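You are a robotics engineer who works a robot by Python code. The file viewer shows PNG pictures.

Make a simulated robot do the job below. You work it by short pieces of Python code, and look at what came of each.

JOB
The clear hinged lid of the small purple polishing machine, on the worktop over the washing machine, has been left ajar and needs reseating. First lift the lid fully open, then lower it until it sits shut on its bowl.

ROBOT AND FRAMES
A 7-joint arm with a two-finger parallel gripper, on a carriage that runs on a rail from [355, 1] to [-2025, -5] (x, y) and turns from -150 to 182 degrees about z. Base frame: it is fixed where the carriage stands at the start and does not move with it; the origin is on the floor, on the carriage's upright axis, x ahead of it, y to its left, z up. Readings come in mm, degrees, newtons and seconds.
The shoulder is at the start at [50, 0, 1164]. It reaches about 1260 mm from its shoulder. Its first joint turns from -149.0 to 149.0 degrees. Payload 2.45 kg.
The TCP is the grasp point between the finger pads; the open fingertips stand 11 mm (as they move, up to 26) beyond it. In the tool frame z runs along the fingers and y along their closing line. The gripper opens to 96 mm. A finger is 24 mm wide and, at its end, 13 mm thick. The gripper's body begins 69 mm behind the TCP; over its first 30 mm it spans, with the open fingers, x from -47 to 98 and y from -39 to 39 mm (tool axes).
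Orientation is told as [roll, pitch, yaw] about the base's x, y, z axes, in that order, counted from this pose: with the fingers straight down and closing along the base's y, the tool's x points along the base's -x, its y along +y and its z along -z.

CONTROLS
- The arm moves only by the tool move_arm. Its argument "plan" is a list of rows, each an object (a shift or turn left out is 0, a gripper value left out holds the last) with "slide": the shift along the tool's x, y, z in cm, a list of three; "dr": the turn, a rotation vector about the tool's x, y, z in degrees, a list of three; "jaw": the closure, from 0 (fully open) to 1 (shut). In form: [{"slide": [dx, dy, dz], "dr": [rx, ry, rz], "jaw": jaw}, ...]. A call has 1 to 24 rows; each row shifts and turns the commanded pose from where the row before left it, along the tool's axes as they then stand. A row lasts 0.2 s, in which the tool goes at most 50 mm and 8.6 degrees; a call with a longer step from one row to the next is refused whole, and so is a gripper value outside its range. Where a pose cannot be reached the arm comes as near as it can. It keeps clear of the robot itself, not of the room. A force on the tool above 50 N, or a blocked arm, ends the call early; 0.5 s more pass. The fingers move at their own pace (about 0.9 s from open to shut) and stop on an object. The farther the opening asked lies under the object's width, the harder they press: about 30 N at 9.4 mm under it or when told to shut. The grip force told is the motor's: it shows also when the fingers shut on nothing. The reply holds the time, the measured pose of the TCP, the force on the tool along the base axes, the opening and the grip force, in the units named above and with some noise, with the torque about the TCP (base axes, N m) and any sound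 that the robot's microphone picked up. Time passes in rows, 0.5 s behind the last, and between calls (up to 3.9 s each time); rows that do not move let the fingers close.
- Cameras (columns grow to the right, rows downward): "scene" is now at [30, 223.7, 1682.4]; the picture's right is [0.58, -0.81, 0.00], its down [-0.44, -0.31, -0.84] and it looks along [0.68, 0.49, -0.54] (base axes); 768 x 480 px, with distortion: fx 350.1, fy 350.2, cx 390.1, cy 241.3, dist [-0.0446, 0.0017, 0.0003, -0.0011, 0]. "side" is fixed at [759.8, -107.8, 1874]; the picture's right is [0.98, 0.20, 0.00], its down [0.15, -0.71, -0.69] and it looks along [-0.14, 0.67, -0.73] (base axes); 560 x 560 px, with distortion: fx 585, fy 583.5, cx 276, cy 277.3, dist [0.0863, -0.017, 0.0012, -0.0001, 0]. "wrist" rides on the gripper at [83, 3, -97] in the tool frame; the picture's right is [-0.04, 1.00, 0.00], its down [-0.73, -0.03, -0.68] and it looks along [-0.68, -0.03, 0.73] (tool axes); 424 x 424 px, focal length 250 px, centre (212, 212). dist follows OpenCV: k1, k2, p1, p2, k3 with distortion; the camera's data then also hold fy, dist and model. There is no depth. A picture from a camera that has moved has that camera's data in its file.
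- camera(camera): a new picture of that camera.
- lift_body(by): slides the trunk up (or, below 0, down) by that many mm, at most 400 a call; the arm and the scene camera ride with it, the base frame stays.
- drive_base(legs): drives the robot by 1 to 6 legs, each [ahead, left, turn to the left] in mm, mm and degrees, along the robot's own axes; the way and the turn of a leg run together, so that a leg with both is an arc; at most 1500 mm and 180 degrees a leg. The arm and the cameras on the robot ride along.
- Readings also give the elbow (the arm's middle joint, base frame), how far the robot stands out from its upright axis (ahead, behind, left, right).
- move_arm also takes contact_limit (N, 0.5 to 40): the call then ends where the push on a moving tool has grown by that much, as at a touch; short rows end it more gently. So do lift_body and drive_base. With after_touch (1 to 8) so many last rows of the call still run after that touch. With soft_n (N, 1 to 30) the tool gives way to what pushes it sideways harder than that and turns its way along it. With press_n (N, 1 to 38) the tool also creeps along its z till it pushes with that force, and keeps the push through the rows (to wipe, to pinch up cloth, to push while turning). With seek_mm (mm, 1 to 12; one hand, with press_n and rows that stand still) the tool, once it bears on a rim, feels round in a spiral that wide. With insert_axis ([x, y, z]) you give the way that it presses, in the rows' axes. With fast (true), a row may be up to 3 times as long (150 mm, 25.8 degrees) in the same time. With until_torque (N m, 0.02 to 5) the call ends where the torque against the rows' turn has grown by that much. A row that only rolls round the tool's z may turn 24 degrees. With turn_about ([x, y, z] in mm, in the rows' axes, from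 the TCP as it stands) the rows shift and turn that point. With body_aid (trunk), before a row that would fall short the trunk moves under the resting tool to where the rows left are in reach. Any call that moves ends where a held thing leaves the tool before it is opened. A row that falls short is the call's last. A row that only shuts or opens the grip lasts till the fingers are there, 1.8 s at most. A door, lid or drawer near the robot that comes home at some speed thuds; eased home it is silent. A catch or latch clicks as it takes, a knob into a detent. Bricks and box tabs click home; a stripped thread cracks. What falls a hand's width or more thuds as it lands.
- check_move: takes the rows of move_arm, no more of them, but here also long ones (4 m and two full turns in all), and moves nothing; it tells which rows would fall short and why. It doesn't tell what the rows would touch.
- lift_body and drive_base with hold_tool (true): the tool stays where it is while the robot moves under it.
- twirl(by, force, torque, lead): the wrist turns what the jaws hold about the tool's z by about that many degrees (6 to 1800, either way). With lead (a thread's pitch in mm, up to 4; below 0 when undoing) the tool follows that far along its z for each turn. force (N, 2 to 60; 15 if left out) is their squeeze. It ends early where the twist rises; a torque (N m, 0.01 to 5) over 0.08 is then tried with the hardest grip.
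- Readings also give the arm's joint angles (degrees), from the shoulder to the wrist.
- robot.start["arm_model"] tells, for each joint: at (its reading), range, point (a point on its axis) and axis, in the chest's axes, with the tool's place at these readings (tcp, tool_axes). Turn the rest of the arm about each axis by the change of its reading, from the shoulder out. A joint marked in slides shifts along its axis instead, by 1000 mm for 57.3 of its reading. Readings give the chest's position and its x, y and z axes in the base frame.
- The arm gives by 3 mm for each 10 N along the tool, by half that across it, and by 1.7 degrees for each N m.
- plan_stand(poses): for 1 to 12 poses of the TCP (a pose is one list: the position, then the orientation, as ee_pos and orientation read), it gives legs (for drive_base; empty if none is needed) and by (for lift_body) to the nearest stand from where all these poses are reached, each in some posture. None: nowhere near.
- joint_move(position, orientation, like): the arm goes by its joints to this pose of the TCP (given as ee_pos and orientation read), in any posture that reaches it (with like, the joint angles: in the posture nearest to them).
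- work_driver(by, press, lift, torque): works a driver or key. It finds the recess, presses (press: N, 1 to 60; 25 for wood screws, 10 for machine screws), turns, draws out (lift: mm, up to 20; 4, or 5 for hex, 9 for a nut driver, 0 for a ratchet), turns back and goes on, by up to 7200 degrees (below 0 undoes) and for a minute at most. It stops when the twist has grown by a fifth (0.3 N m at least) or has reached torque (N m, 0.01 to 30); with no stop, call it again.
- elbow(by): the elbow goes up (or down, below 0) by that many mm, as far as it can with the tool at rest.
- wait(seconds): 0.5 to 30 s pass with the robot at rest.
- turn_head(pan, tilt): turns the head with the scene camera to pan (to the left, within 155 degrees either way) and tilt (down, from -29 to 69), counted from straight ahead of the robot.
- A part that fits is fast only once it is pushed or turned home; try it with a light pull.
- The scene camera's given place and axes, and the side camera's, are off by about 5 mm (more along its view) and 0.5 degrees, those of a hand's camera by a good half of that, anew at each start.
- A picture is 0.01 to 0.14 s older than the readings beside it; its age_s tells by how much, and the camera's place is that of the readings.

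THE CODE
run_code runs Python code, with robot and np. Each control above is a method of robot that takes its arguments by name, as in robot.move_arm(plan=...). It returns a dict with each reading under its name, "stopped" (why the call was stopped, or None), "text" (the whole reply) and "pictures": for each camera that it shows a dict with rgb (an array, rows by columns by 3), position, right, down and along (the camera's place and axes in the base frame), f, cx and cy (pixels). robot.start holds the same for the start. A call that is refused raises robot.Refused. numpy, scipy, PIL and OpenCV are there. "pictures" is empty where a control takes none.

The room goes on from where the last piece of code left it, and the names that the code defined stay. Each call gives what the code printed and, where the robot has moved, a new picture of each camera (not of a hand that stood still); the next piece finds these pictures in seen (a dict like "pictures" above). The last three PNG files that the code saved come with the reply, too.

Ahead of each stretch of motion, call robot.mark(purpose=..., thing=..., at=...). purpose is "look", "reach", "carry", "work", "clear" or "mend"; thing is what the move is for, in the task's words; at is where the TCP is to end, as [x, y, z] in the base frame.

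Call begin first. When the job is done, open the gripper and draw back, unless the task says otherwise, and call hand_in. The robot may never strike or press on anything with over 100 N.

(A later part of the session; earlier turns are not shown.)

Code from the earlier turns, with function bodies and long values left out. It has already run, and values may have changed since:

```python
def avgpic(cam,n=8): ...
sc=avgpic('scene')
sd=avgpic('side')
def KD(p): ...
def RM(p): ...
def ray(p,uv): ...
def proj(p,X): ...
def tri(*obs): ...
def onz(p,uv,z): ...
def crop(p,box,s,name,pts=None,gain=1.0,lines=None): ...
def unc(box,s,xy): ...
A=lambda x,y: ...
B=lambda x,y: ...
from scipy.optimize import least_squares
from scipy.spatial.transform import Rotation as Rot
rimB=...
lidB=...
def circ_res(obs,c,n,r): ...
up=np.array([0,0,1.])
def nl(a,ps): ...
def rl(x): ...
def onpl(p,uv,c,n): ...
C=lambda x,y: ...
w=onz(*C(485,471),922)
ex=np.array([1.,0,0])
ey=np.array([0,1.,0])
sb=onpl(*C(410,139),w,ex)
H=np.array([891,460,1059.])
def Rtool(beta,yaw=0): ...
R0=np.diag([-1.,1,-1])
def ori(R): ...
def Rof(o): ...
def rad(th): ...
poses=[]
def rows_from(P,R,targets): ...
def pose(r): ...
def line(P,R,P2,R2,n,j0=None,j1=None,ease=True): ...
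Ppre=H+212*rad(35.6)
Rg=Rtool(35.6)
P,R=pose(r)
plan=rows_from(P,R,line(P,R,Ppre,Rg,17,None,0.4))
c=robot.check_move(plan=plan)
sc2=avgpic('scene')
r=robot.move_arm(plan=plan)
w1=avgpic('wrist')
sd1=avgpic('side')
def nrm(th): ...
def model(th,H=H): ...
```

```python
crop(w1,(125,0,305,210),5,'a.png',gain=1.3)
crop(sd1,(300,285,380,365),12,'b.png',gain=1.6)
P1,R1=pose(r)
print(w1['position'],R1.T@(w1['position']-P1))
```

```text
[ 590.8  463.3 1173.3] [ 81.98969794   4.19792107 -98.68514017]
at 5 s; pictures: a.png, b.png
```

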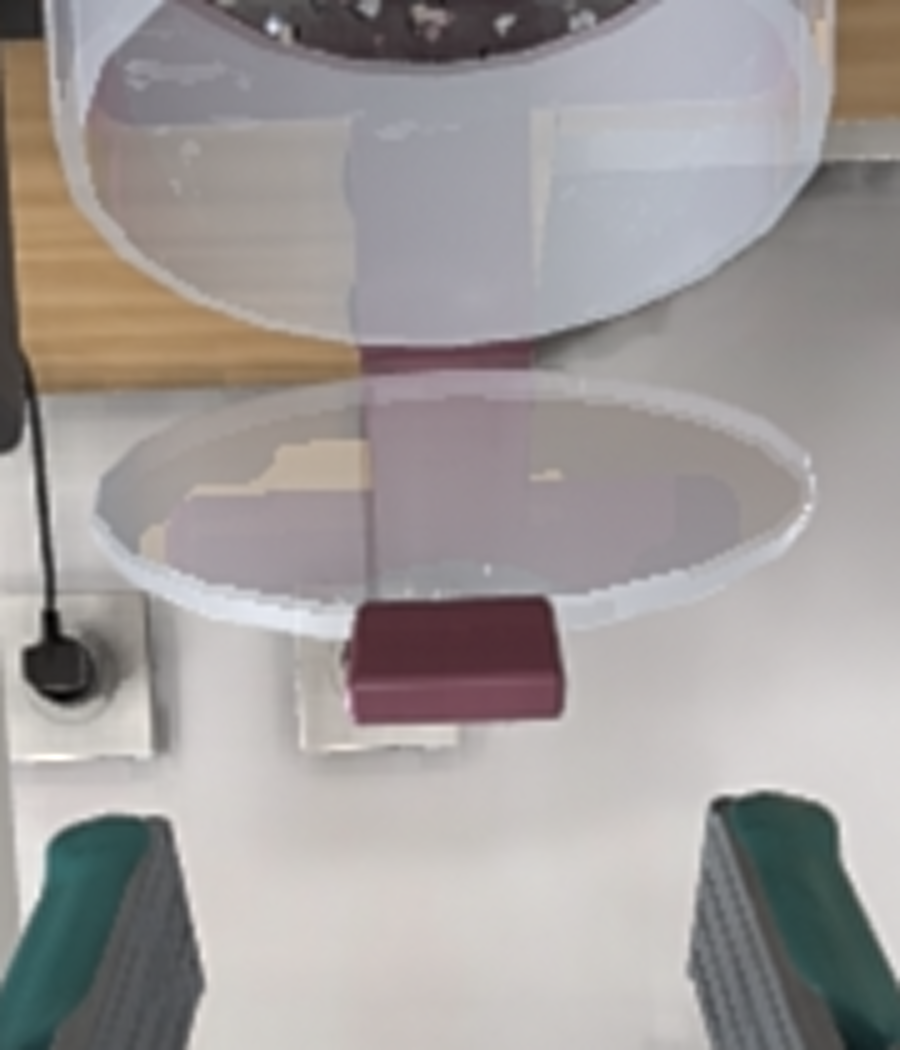

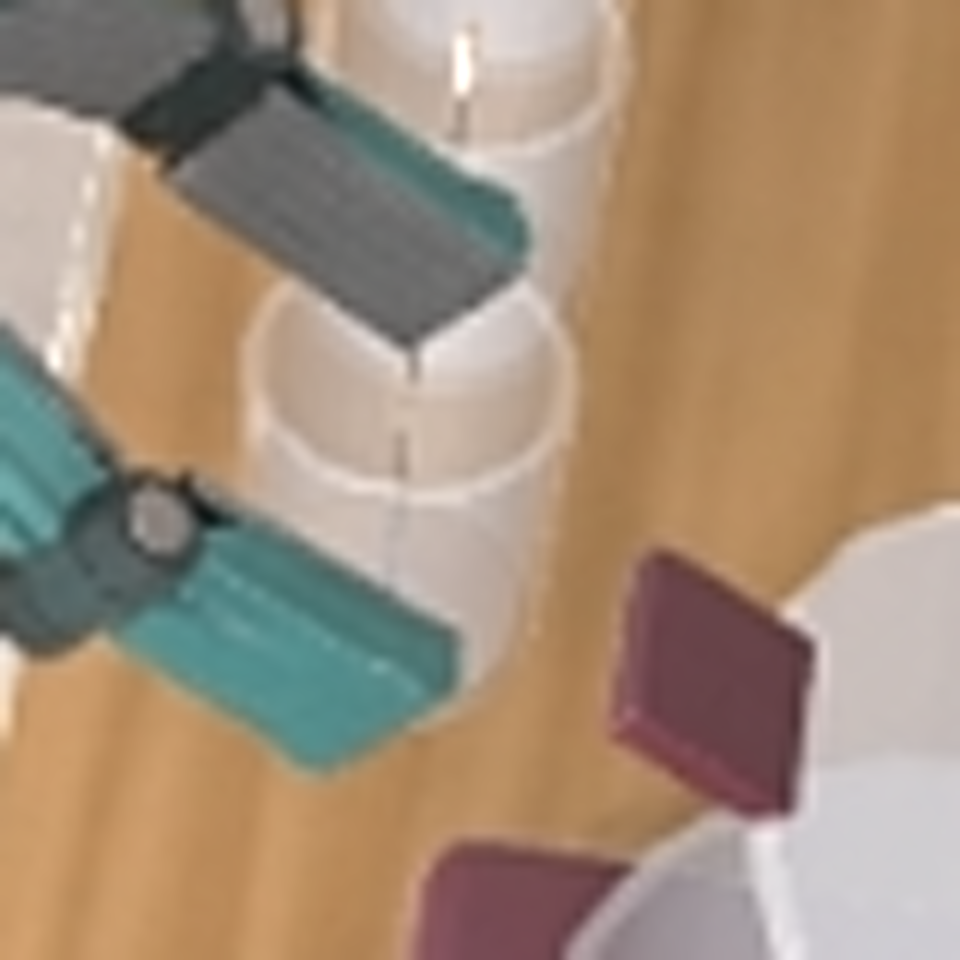

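```python
W=lambda x,y:(w1,unc((125,0),5,(x,y))); D=lambda x,y:(sd1,unc((300,285),12,(x,y)))
tf=lambda X:(R1.T@(X-P1)).round(1)
for nm,a,b in [('pad tip low',W(712,803),D(412,348)),('pad tip up',W(689,972),D(516,272)),('tab top left tip',W(563,716),D(660,546)),('tab top right tip',W(352,724),D(630,712)),('tab bot right tip',W(349,685),D(610,735)),('tab bot right root',W(360,602),D(745,815))]:
    X,e=tri(a,b);print(nm,X,e,tf(X))
for q,s in [((712,803),1),((689,972),1),((168,820),-1),((204,988),-1)]:
    print('pad',tf(onpl(*W(*q),P1+s*28.95*R1[:,1],R1[:,1])))
for q in [(412,348),(516,272),(170,183),(275,88)]: print('pad side',tf(onpl(*D(*q),P1+28.95*R1[:,1],R1[:,1])))
rimW=[(52,130),(72,200),(125,262),(200,307),(300,338),(430,347),(560,332),(680,292),(770,230),(820,160)]
lidW=[(92,515),(125,570),(200,612),(300,635),(620,622),(720,590),(790,545),(815,490),(780,440),(700,402),(580,376),(460,370),(330,380),(220,410),(130,455)]
obs=[W(*q) for q in rimW]+[B(*q) for q in rimB[:8]]
f=least_squares(lambda x:circ_res(obs,x[:3],up,x[3])[0],[820,460,1055,62],diff_step=1e-3);print('rim',f.x,f.fun.round(1));rim=f.x
obs=[W(*q) for q in lidW]+[B(*q) for q in lidB]
from scipy.spatial import ConvexHull
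def sil(obs,c,n,r,h):
    u=np.cross(n,ey);u/=np.linalg.norm(u);v=np.cross(n,u);t=np.linspace(0,2*np.pi,120,endpoint=False)
    Pp=c+r*(np.outer(np.cos(t),u)+np.outer(np.sin(t),v));Pp=np.r_[Pp+h*n,Pp-h*n];ca={};out=[]
    for p,uv in obs:
        if id(p) not in ca: ca[id(p)]=ConvexHull(proj(p,Pp)).equations
        out.append((ca[id(p)]@np.r_[uv,1]).max())
    return out
f=least_squares(lambda x:sil(obs,x[:3],nl(x[4],x[5]),x[3],2),[830,461,1095,64,36,0.5]);print('lid',f.x.round(1),f.fun.round(1));lid=f.x
print('post',tri(W(535,480),B(712,407)))
```

```text
pad tip low [ 728.3  491.  1163.8] [1.0, 1.0] [ 9.4 31.4 18.6]
pad tip up [ 740.6  490.5 1182.6] [1.0, 1.0] [-13.1  30.8  17.6]
tab top left tip [ 763.8  477.6 1148.6] [0.4, 0.4] [ 1.1 17.9 56.3]
tab top right tip [ 763.   449.4 1148.9] [0.7, 0.7] [  1.4 -10.3  55.4]
tab bot right tip [ 760.9  449.2 1144. ] [0.5, 0.5] [  6.6 -10.5  56.5]
tab bot right root [ 779.4  450.2 1129.6] [1.1, 1.1] [ 7.5 -9.6 79.9]
pad [14.4 28.9 11.7]
pad [-8.4 28.9 12.9]
pad [  8.9 -28.9  21.2]
pad [-15.  -29.   20.9]
pad side [ 5.8 29.  16.2]
pad side [-15.9  28.9  15.4]
pad side [  4.8  29.  -25.4]
pad side [-19.6  28.9 -27.6]
rim [ 822.68099394  463.5406243  1049.33011547   64.90455187] [0.3 0.1 0.2 0.3 0.3 0.2 0.2 0.1 0.4 1.  0.2 0.5 0.5 0.3 0.6 0.5 0.5 1.2]
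lid [ 8.3300e+02  4.6330e+02  1.0954e+03  6.4700e+01  3.5500e+01 -9.0000e-01] [ 0.7 -0.5  0.1  0.2 -0.2 -0.6 -0.7  0.1 -1.1 -0.6  0.4  0.8  1.  -0.
 -0.5  0.9  1.1  0.8 -0.2  0.3 -0.4 -0.7 -0.7  0.4 -0.4  0.   0.5  0.6
  0.1]
post (array([ 892.5,  476.6, 1072.1]), [7.2, 7.2])
at 5 s; pictures: none, as the robot has not moved
```

```python
Pg=P1+R1@np.array([4.5,2.2,53.5]);Rg=Rtool(35.5)
robot.mark(purpose='reach',thing='tab of the clear hinged lid',at=[float(v) for v in Pg])
T=line(P1,R1,Pg,Rg,6,0.4,0.56)+[(Pg,Rg,0.76),(Pg,Rg,None),(Pg,Rg,None)]
r=robot.move_arm(plan=rows_from(P1,R1,T));print(r['text'],Pg)
w2=avgpic('wrist',4);sd2=avgpic('side',4)
crop(w2,(110,20,320,280),4,'a.png',gain=1.3)
crop(sd2,(300,290,450,440),6,'b.png',gain=1.5)
```

```text
t: 8.2
ee_pos: [761.2, 462.0, 1148.8]
orientation: [-0.1, -54.5, 0.0]
wrist_force: [0.4, -3.0, 0.2]
mean force: [-0.25, -1.56, 0.2]
ft_torque: [0.07, 0.0, 0.18]
opening: 30.0
gripper_force: 19.5
joint angles: [-50.2, 100.5, 4.4, 4.3, -43.2, -66.1, 55.8]
elbow: [519.3, 386.5, 1256.8]
joints allow a turn about the tool's z of: [110.0, -220.0]
trunk travel left (down, up): [-669.0, 41.0]
robot x, y, heading: [146.1, -2.7, 0.2]
stands out: [639.0, 2384.0, 514.0, 219.0]
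chest position: [148.9, 0.1, 1163.9]
chest axes: [[1.0, -0.0001, 0.0], [0.0001, 1.0, 0.0002], [0.0, -0.0002, 1.0]]
head pan, tilt: [35.6, 32.7] [ 759.61199545  461.92034352 1147.42397624]
at 8 s; pictures: scene, wrist, side, a.png, b.png
```

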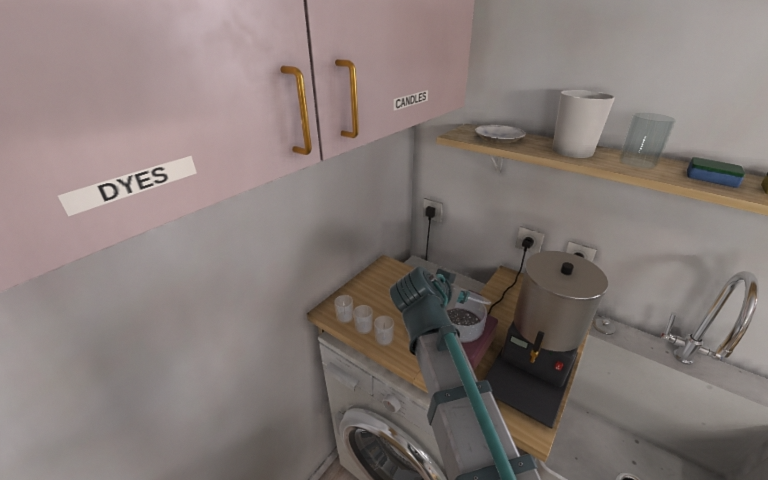

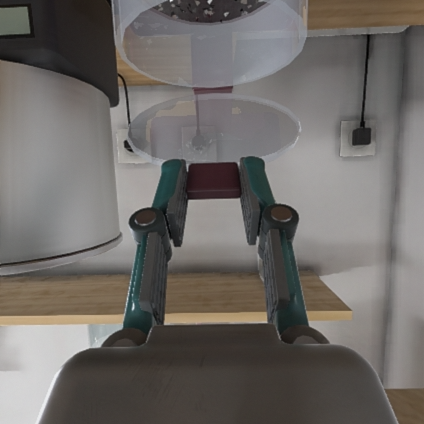

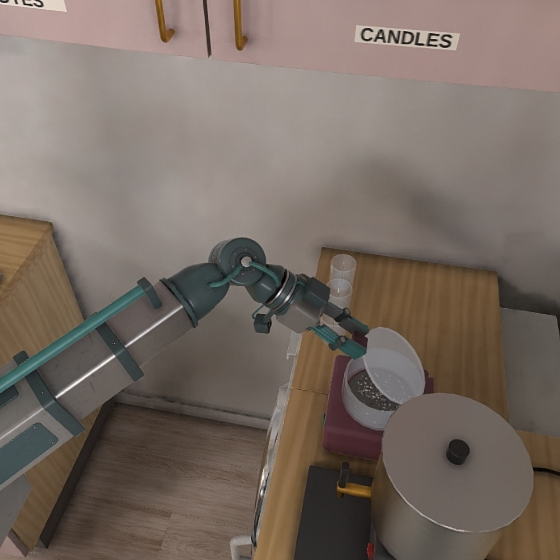

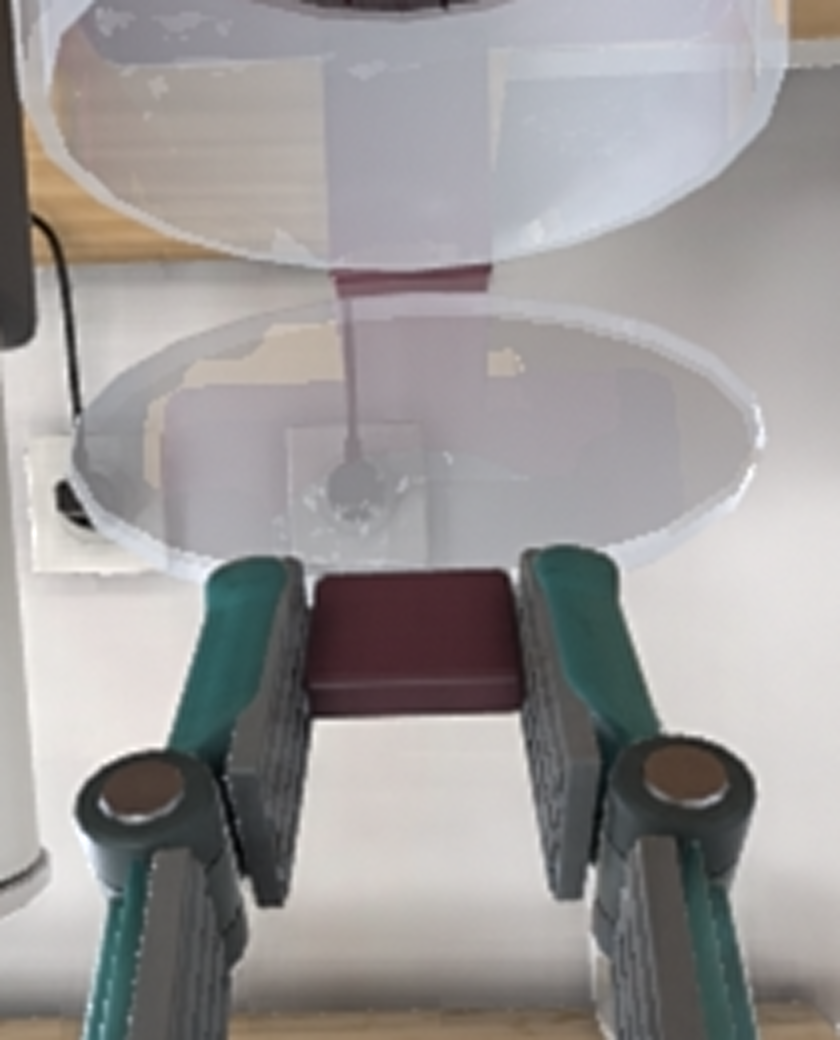

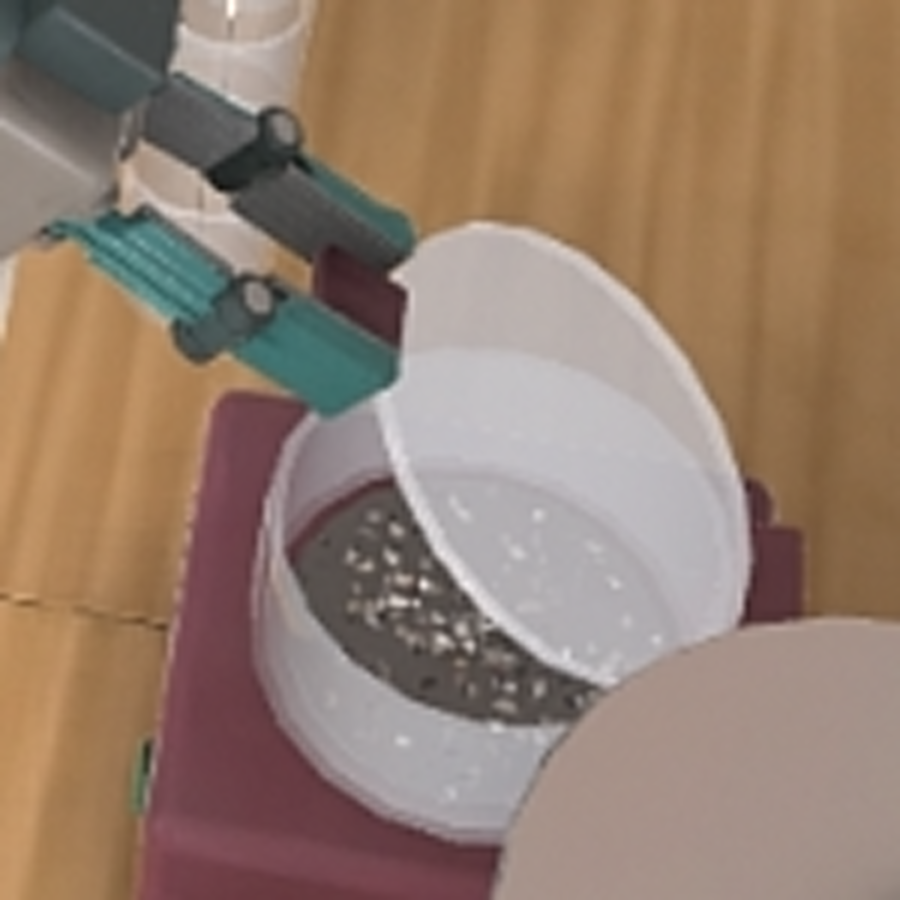

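```python
H=np.array([892,462.5,1055.])
Pc,Rc=pose(r);th=35.5
def Ry(a): return Rot.from_euler('y',a,degrees=True).as_matrix()
def arc(P,R,angs,H,slip=None,dy=0,drad=0):
    out=[];G=P+11*R[:,2]
    for i,a in enumerate(angs):
        s=a/angs[-1]
        R2=Ry(a-(0 if slip is None else slip[i]))@R
        v=G-H;v=v+drad*min(1,(i+1)/3)*np.array([v[0],0,v[2]])/np.hypot(v[0],v[2])
        out.append((H+Ry(a)@v-11*R2[:,2]+dy*s*ey,R2,None))
    return out
def rep(r):
    P,R=pose(r);v=P+11*R[:,2]-H;a=np.degrees(np.arctan2(v[2],-v[0]));F=np.array(r.get('mean force',r['wrist_force']))
    print('ang %.1f rad %.1f Frad %.1f Ftan %.1f Fy %.1f'%(a,np.hypot(v[0],v[2]),F@rad(a),F@nrm(a),F[1]))
rep(r)
angs=np.cumsum([1.5,3,4,4.5,4.5,4.5,4.5,4.5,4.5,4,3,2])
T=arc(Pc,Rc,angs,H,dy=-0.3)
robot.mark(purpose='work',thing='clear hinged lid: lift it fully open',at=[float(v) for v in T[-1][0]])
r=robot.move_arm(plan=rows_from(Pc,Rc,T));print(r['text'],T[-1][0]);rep(r)
w3=avgpic('wrist',4);sd3=avgpic('side',4)
crop(w3,(110,20,320,280),4,'a.png',gain=1.3)
crop(sd3,(320,260,480,440),5,'b.png',gain=1.5)
```

```text
ang 35.7 rad 150.0 Frad 0.3 Ftan 0.0 Fy -1.6
t: 11.1
ee_pos: [863.9, 462.5, 1214.9]
orientation: [0.0, -10.2, 0.1]
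wrist_force: [-0.5, 2.3, 2.6]
ft_torque: [-0.04, 0.0, 0.01]
opening: 30.0
gripper_force: 19.7
joint angles: [-36.4, 108.8, 10.5, 10.3, -6.1, -100.6, 34.8]
elbow: [748.6, 405.1, 1396.6]
joints allow a turn about the tool's z of: [130.0, -200.0]
trunk travel left (down, up): [-669.0, 41.0]
robot x, y, heading: [146.1, -2.7, 0.2]
stands out: [746.0, 2384.0, 514.0, 219.0]
chest position: [148.6, 0.3, 1163.9]
chest axes: [[1.0, 0.0, 0.0003], [0.0, 1.0, -0.0001], [-0.0003, 0.0001, 1.0]]
head pan, tilt: [35.6, 32.7] [ 864.45213024  461.7        1213.5818239 ]
ang 80.0 rad 151.4 Frad 2.6 Ftan -0.0 Fy 2.3
at 11 s; pictures: scene, wrist, side, a.png, b.png
```

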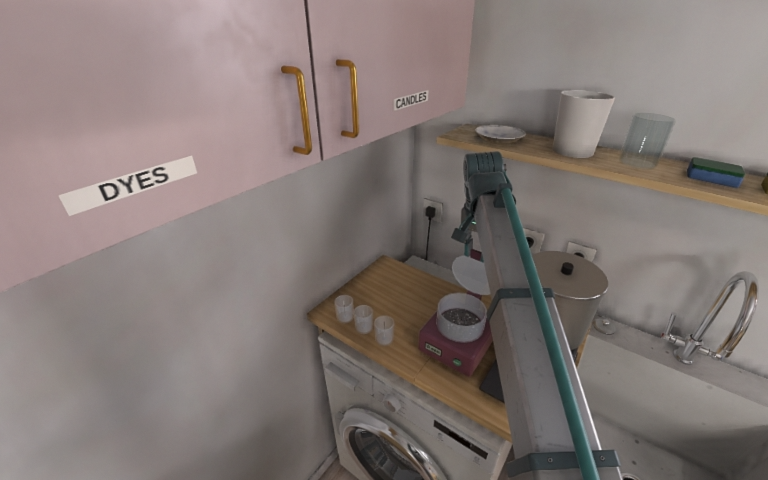

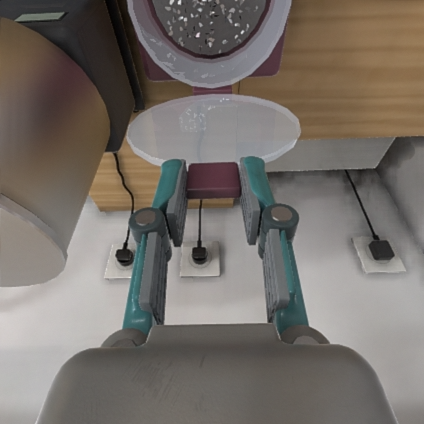

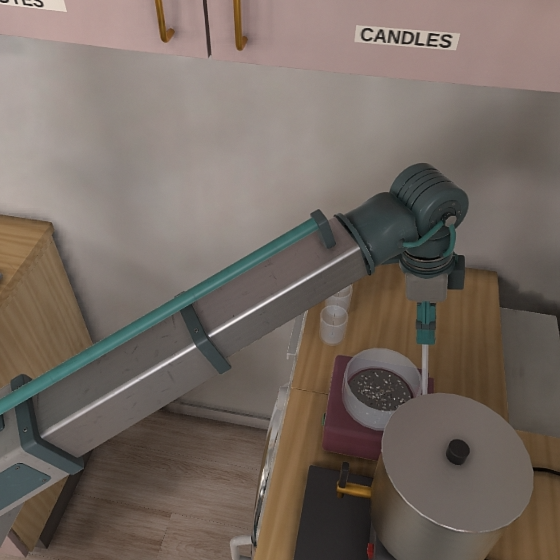

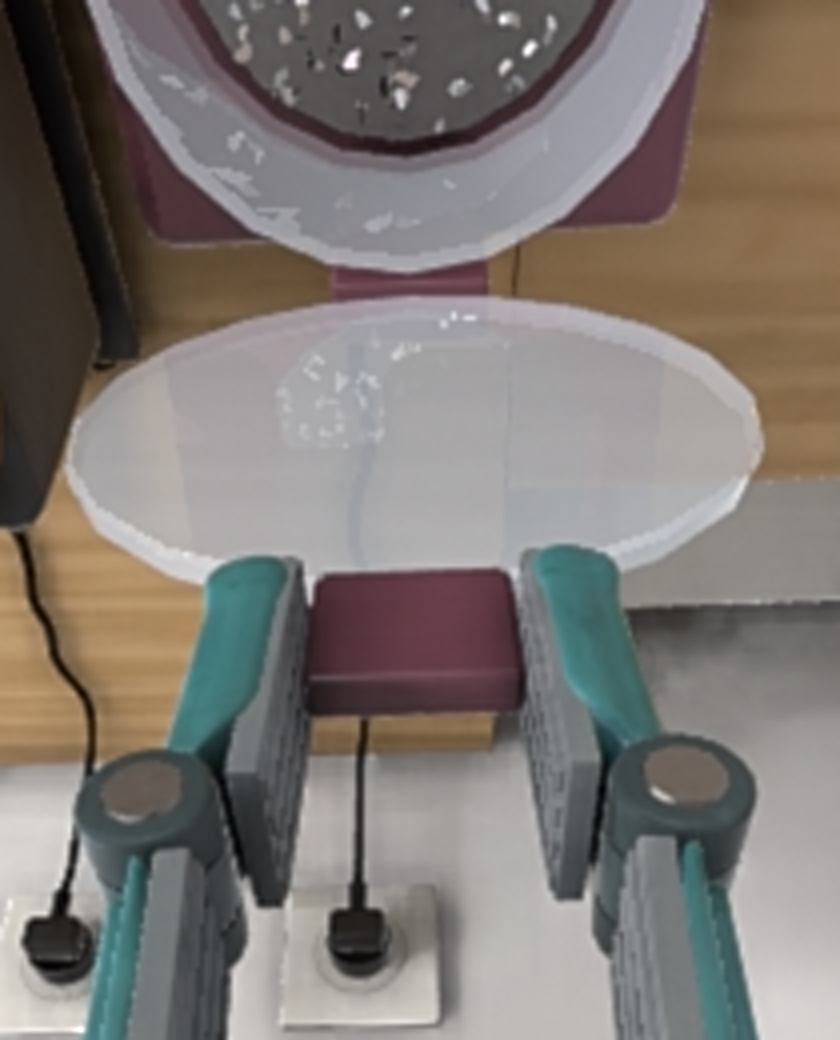

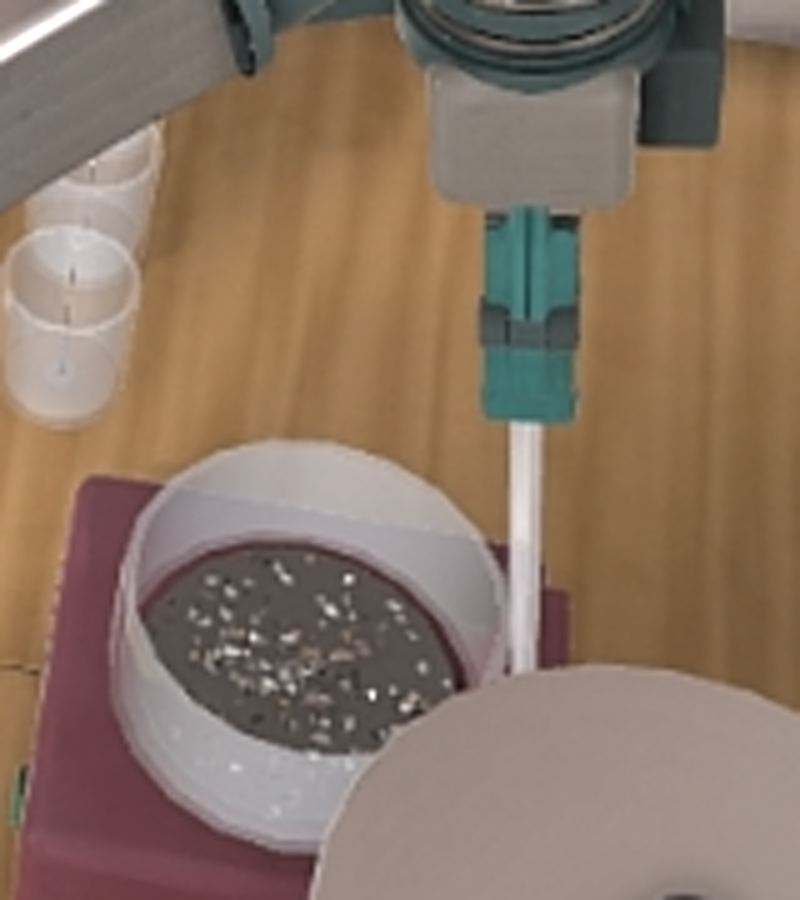

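```python
H=np.array([893.7,462.5,1056.1])
Pc,Rc=pose(r)
angs=np.arange(1,22)*1.8
beta=np.interp(80+angs,[80,90,100,110,118],[80,88,92,91,88])
T=arc(Pc,Rc,angs,H,slip=80+angs-beta,drad=0.4)
plan=rows_from(Pc,Rc,T)
c=robot.check_move(plan=plan);print(c['text'])
if 'every row' in c['text']:
    robot.mark(purpose='work',thing='clear hinged lid: lift it fully open',at=[float(v) for v in T[14][0]])
    r=robot.move_arm(plan=plan,contact_limit=5);print(r['text']);rep(r)
    w4=avgpic('wrist',4);sd4=avgpic('side',4)
    crop(w4,(110,20,320,280),4,'a.png',gain=1.3)
    crop(sd4,(320,260,520,460),5,'b.png',gain=1.5)
```

```text
every row is in reach
t: 14.4
ee_pos: [920.5, 462.3, 1217.3]
orientation: [0.2, 1.7, 0.1]
wrist_force: [-0.7, 1.7, 2.2]
ft_torque: [0.0, 0.08, 0.03]
opening: 30.0
gripper_force: 19.9
joint angles: [-32.4, 107.4, 12.8, 12.6, 1.2, -108.8, 32.6]
elbow: [846.5, 412.0, 1405.5]
joints allow a turn about the tool's z of: [140.0, -200.0]
trunk travel left (down, up): [-669.0, 41.0]
robot x, y, heading: [146.2, -2.7, 0.2]
stands out: [830.0, 2384.0, 513.0, 219.0]
chest position: [148.7, 0.3, 1163.8]
chest axes: [[1.0, -0.0002, 0.0003], [0.0002, 1.0, -0.0001], [-0.0003, 0.0001, 1.0]]
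head pan, tilt: [35.6, 32.7]
stopped in row 14: the force on the tool changed by as much as was asked; the commanded pose now lies on the row's line, as far along as the tool got
ang 100.0 rad 152.5 Frad 2.0 Ftan -1.1 Fy 1.7
at 14 s; pictures: scene, wrist, side, a.png, b.png
```

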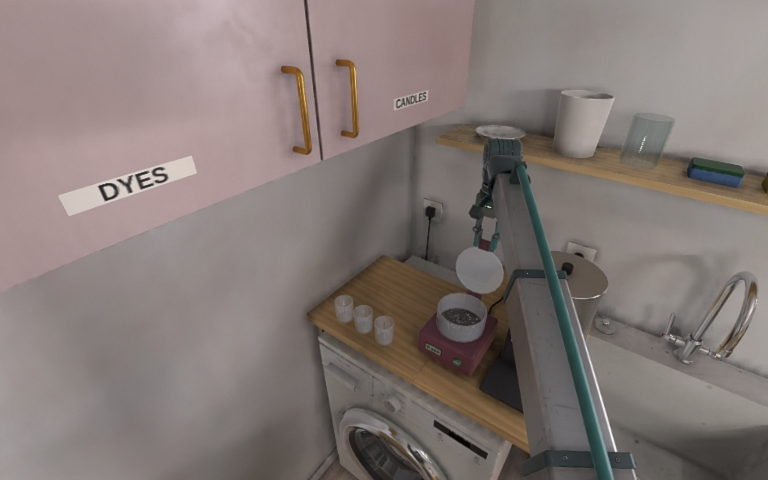

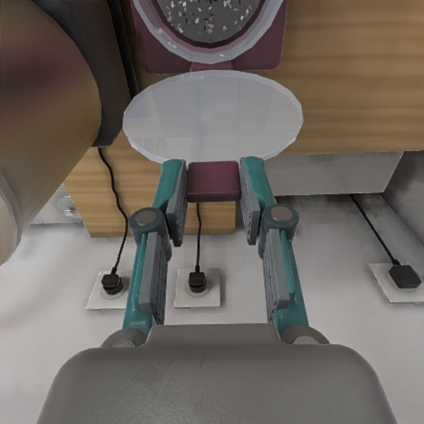

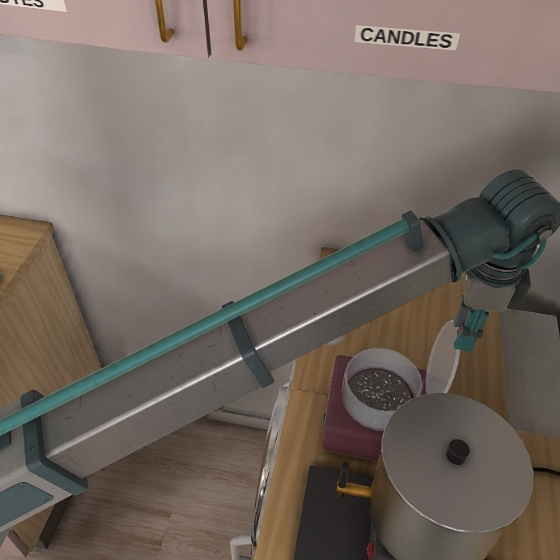

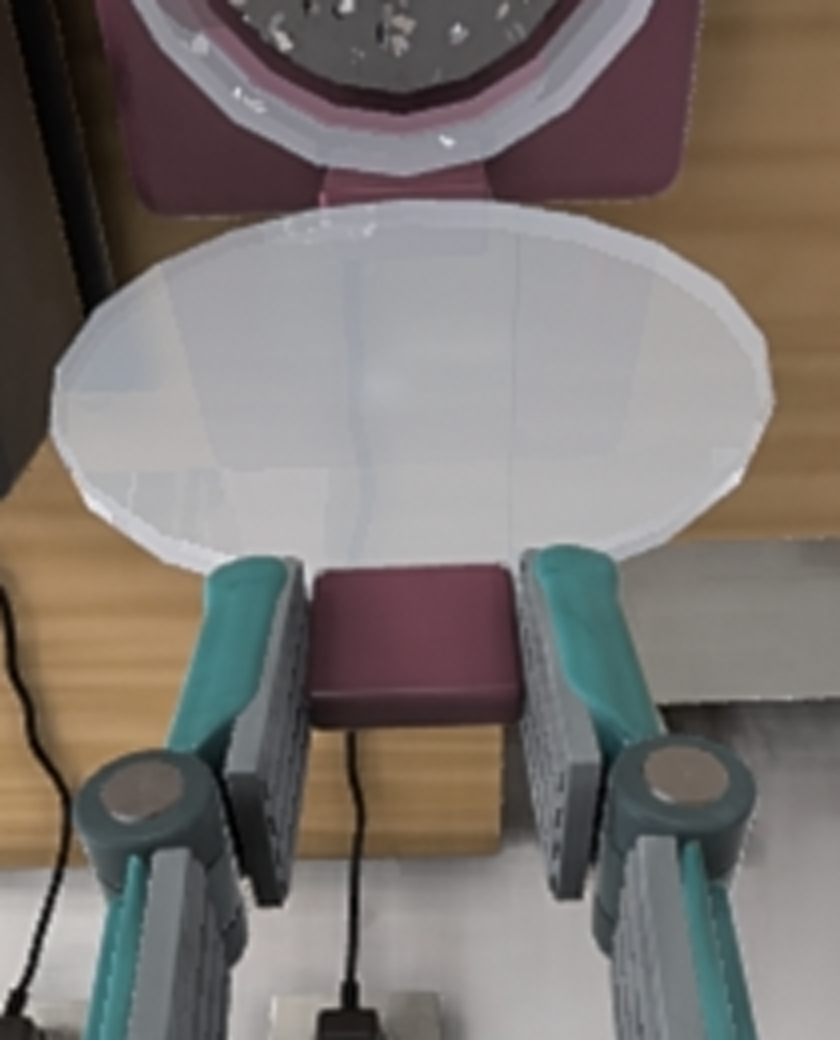

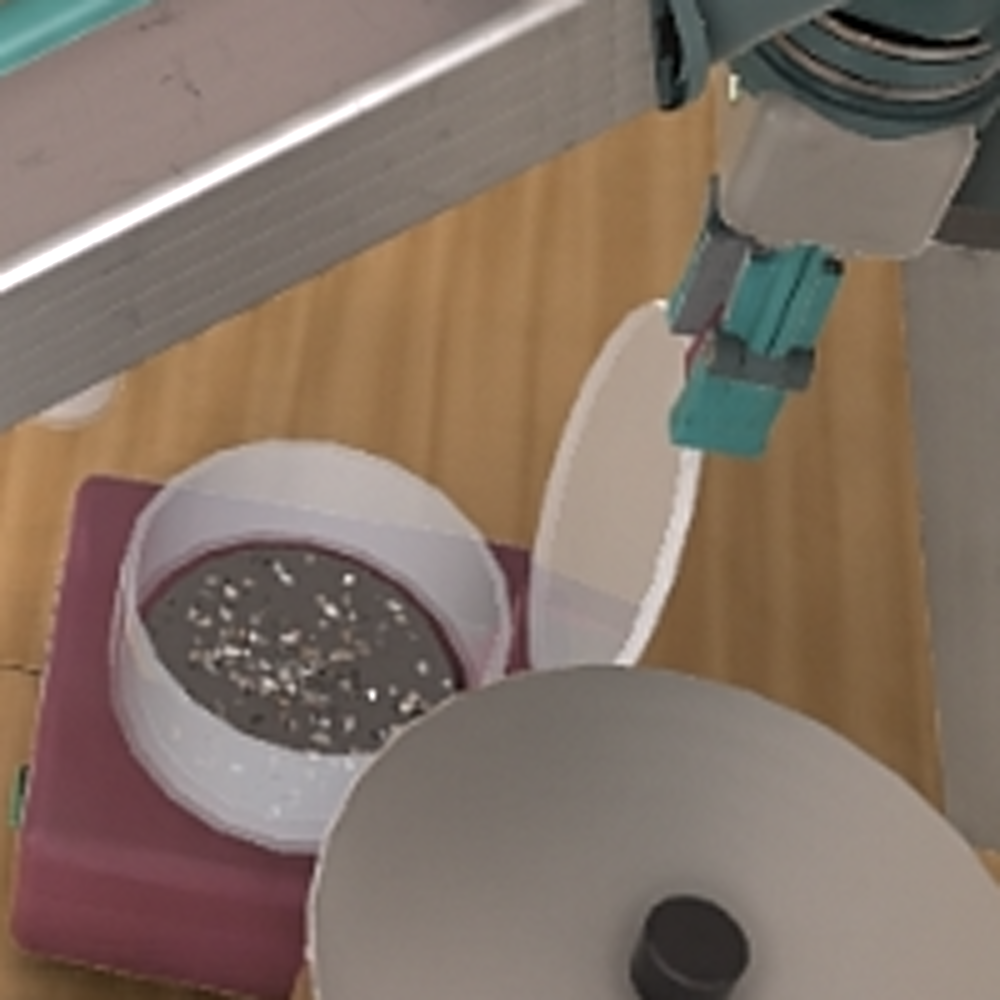

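```python
Pc,Rc=pose(r)
steps=np.array([1.5,3,4]+[4.8]*15+[4,3,2,1.5]);angs=-np.cumsum(steps)
a0=100.0;b0=91.7
T=[]
for a in angs:
    t=a0+a
    be=np.interp(t,[0,100],[8,b0]);rr=np.interp(t,[0,35,80,100],[151.3,151.2,151.6,152.6])
    R=Rtool(be);G=H+rr*rad(t);G[1]=np.interp(t,[0,35,80,100],[461.8,461.9,462.5,462.3])
    T.append((G-11*R[:,2],R,None))
plan=rows_from(Pc,Rc,T)
c=robot.check_move(plan=plan);print(c['text'],a0+angs[-1])
if 'every row' in c['text']:
    robot.mark(purpose='work',thing='clear hinged lid: lower it shut on its bowl',at=[float(v) for v in T[-1][0]])
    r=robot.move_arm(plan=plan);print(r['text'],T[-1][0]);rep(r)
    w5=avgpic('wrist',4);sd5=avgpic('side',4)
    crop(w5,(110,20,320,280),4,'a.png',gain=1.3)
    crop(sd5,(280,300,460,470),5,'b.png',gain=1.5)
```

```text
every row is in reach 9.000000000000028
t: 19.2
ee_pos: [732.2, 460.8, 1079.4]
orientation: [-0.7, -74.9, 0.4]
wrist_force: [-1.7, 2.1, 0.4]
ft_torque: [0.08, 0.03, -0.01]
opening: 30.0
gripper_force: 20.1
joint angles: [-54.9, 87.2, 3.1, 3.0, -73.7, -55.7, 82.8]
elbow: [465.1, 379.4, 1144.5]
joints allow a turn about the tool's z of: [90.0, -250.0]
trunk travel left (down, up): [-669.0, 41.0]
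robot x, y, heading: [146.2, -2.7, 0.2]
stands out: [612.0, 2384.0, 504.0, 219.0]
chest position: [148.8, 0.5, 1163.8]
chest axes: [[1.0, -0.0001, 0.0002], [0.0001, 1.0, -0.0002], [-0.0002, 0.0002, 1.0]]
head pan, tilt: [35.6, 32.7] [ 733.68991164  461.82571429 1082.71023873]
ang 7.7 rad 152.3 Frad 1.7 Ftan 0.2 Fy 2.1
at 19 s; pictures: scene, wrist, side, a.png, b.png
```

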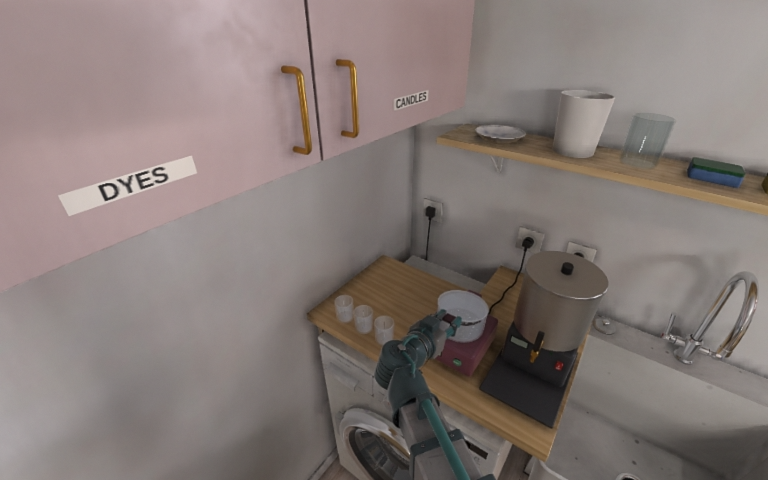

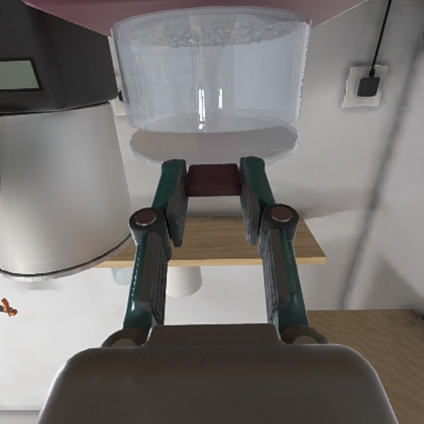

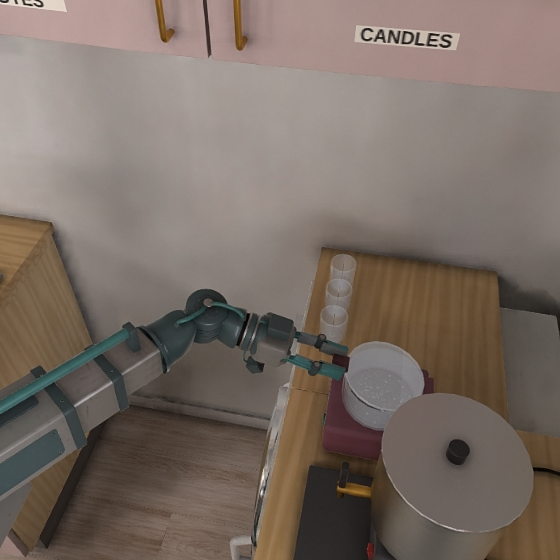

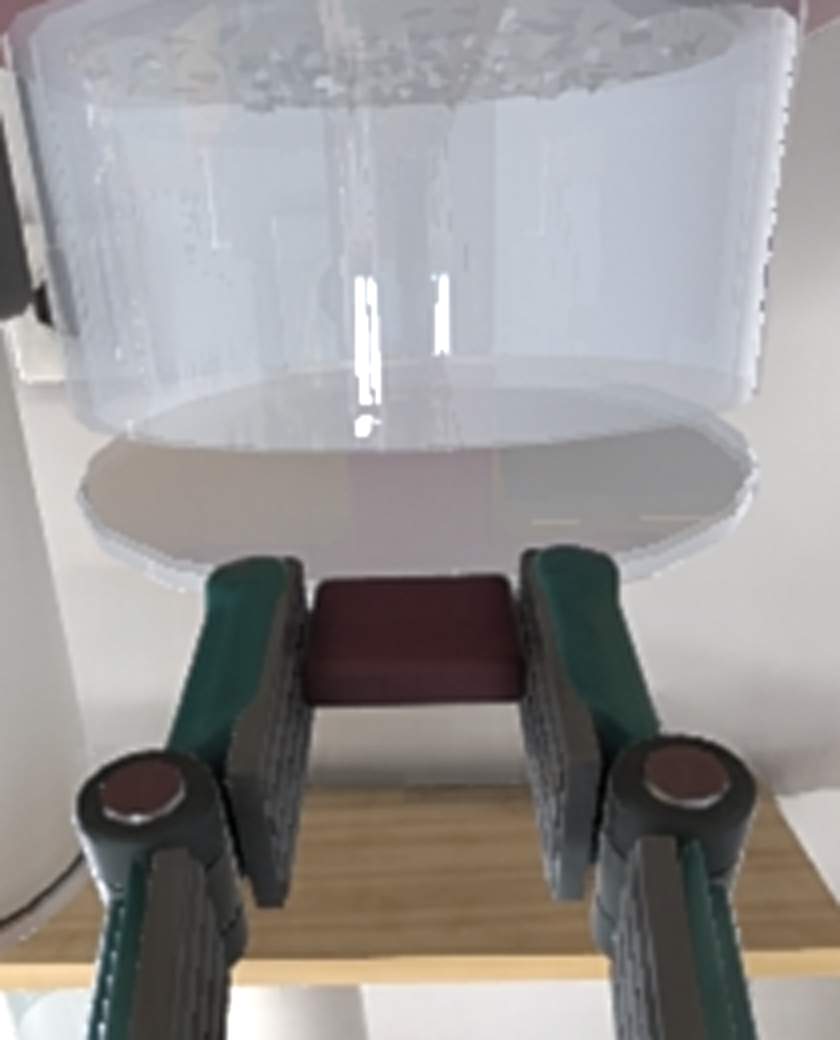

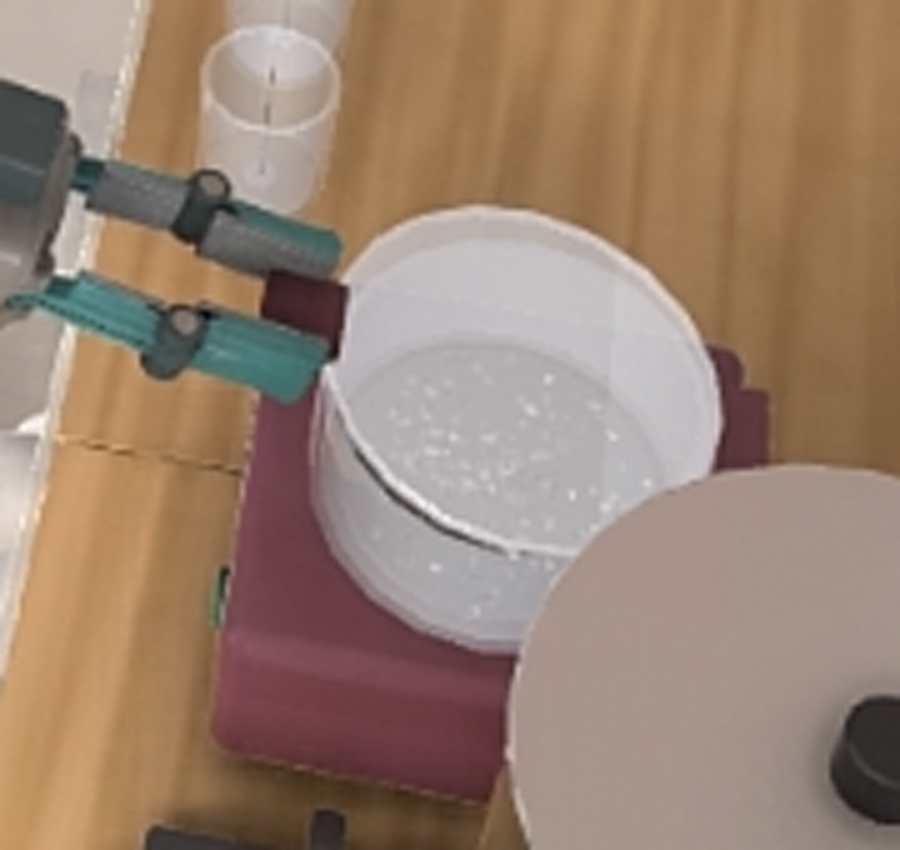

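```python
Pc,Rc=pose(r)
angs=-np.cumsum([1.6,1.6,1.5,1.2,1.0]+[0.7]*8)
T=arc(Pc,Rc,angs,H,drad=0.4,dy=0.3)
robot.mark(purpose='work',thing='clear hinged lid: lower it shut on its bowl',at=[float(v) for v in T[7][0]])
r=robot.move_arm(plan=rows_from(Pc,Rc,T),contact_limit=5);print(r['text'],angs);rep(r)
w6=avgpic('wrist',4);sd6=avgpic('side',4)
crop(w6,(110,20,320,280),4,'a.png',gain=1.3)
crop(sd6,(280,300,460,470),5,'b.png',gain=1.5)
```

```text
t: 21.4
ee_pos: [730.3, 460.9, 1057.8]
orientation: [-0.3, -83.3, 0.4]
wrist_force: [-1.3, 2.6, 0.6]
ft_torque: [0.03, -0.1, 0.03]
opening: 30.0
gripper_force: 20.0
joint angles: [-55.5, 81.9, 3.1, 2.9, -87.4, -54.9, 95.2]
elbow: [459.7, 380.9, 1099.8]
joints allow a turn about the tool's z of: [70.0, -260.0]
trunk travel left (down, up): [-669.0, 41.0]
robot x, y, heading: [146.1, -2.7, 0.2]
stands out: [609.0, 2384.0, 502.0, 218.0]
chest position: [148.7, 0.4, 1163.8]
chest axes: [[1.0, -0.0001, 0.0002], [0.0001, 1.0, -0.0002], [-0.0002, 0.0002, 1.0]]
head pan, tilt: [35.6, 32.7]
stopped in row 8: the force on the tool changed by as much as was asked; the commanded pose now lies on the row's line, as far along as the tool got [ -1.6  -3.2  -4.7  -5.9  -6.9  -7.6  -8.3  -9.   -9.7 -10.4 -11.1 -11.8
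 -12.5]
ang 0.2 rad 152.5 Frad 1.3 Ftan 0.6 Fy 2.6
at 21 s; pictures: scene, wrist, side, a.png, b.png
```

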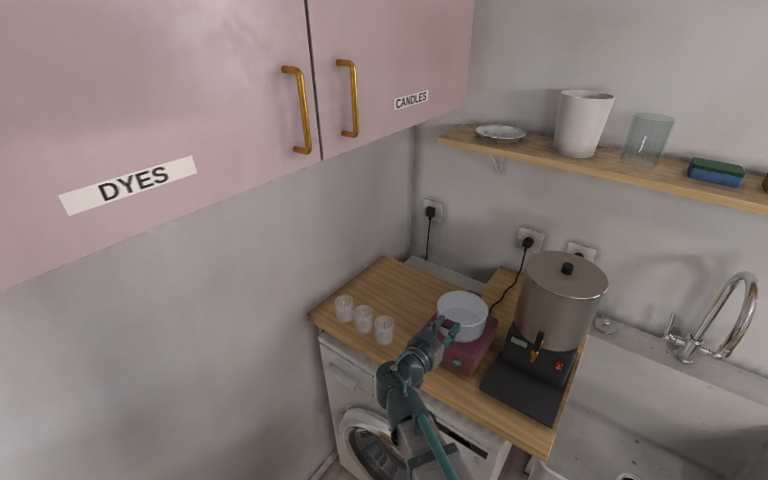

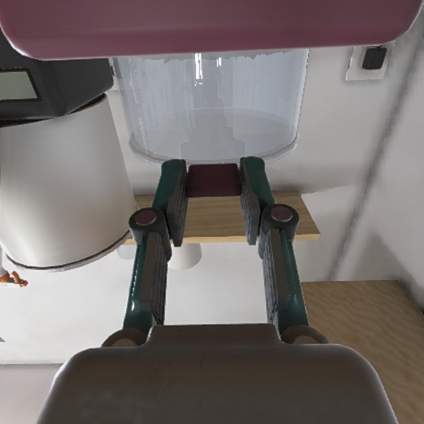

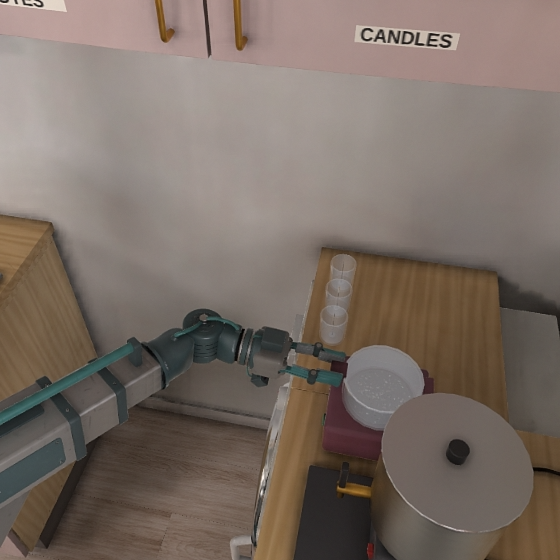

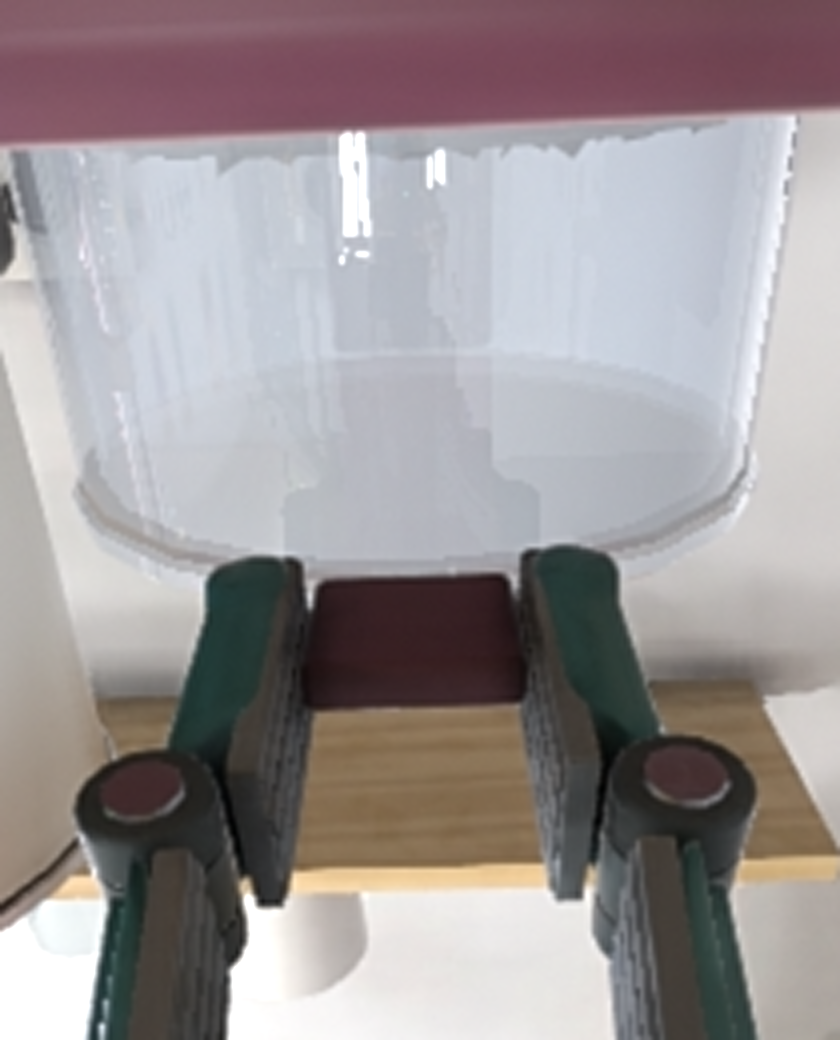

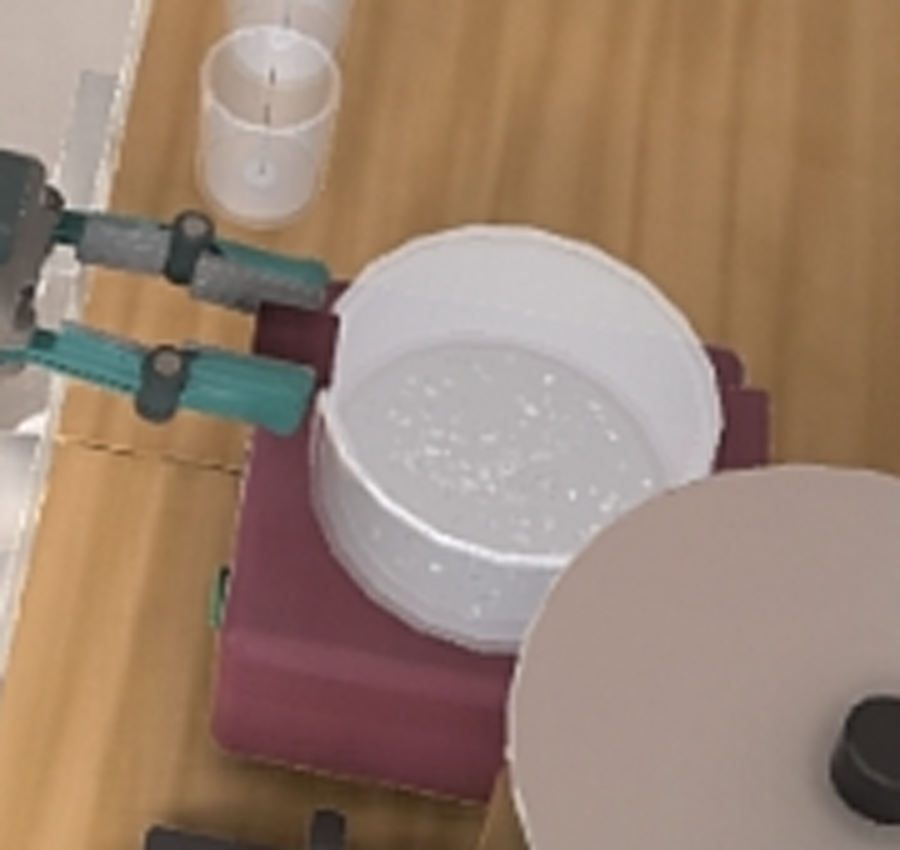

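```python
Pc,Rc=pose(r)
Pe=Pc+np.array([-150,0,50.])
T=[(Pc,Rc,0.4),(Pc,Rc,0.2)]
for i in range(1,10):
    s=0.5-0.5*np.cos(np.pi*i/9)
    T.append((Pc+np.array([-150*s,0,50*s*s]),Rc,0.0))
robot.mark(purpose='clear',thing='clear hinged lid',at=[float(v) for v in Pe])
plan=rows_from(Pc,Rc,T)
c=robot.check_move(plan=plan);print(c['text'])
if 'every row' in c['text']:
    r=robot.move_arm(plan=plan);print(r['text'])
    w7=avgpic('wrist',4);sd7=avgpic('side',4);sc7=avgpic('scene',4)
    crop(w7,(130,0,300,130),6,'a.png',gain=1.3)
    crop(sd7,(310,310,460,470),6,'b.png',gain=1.6)
    crop(sc7,(405,270,515,380),8,'c.png',gain=1.6)
```

```text
every row is in reach
t: 25.1
ee_pos: [581.4, 461.4, 1109.2]
orientation: [-0.2, -83.2, -0.2]
wrist_force: [-0.7, 0.3, -0.4]
ft_torque: [0.0, 0.03, 0.04]
opening: 95.4
gripper_force: 0.1
joint angles: [-70.1, 86.7, 1.0, 0.9, -83.9, -70.2, 91.0]
elbow: [333.6, 366.9, 1140.4]
joints allow a turn about the tool's z of: [80.0, -260.0]
trunk travel left (down, up): [-669.0, 41.0]
robot x, y, heading: [146.1, -2.7, 0.2]
stands out: [445.0, 2384.0, 531.0, 219.0]
chest position: [148.9, 0.2, 1163.9]
chest axes: [[1.0, -0.0001, 0.0], [0.0001, 1.0, 0.0], [0.0, 0.0, 1.0]]
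head pan, tilt: [35.6, 32.7]
at 25 s; pictures: scene, wrist, side, a.png, b.png, c.png
```

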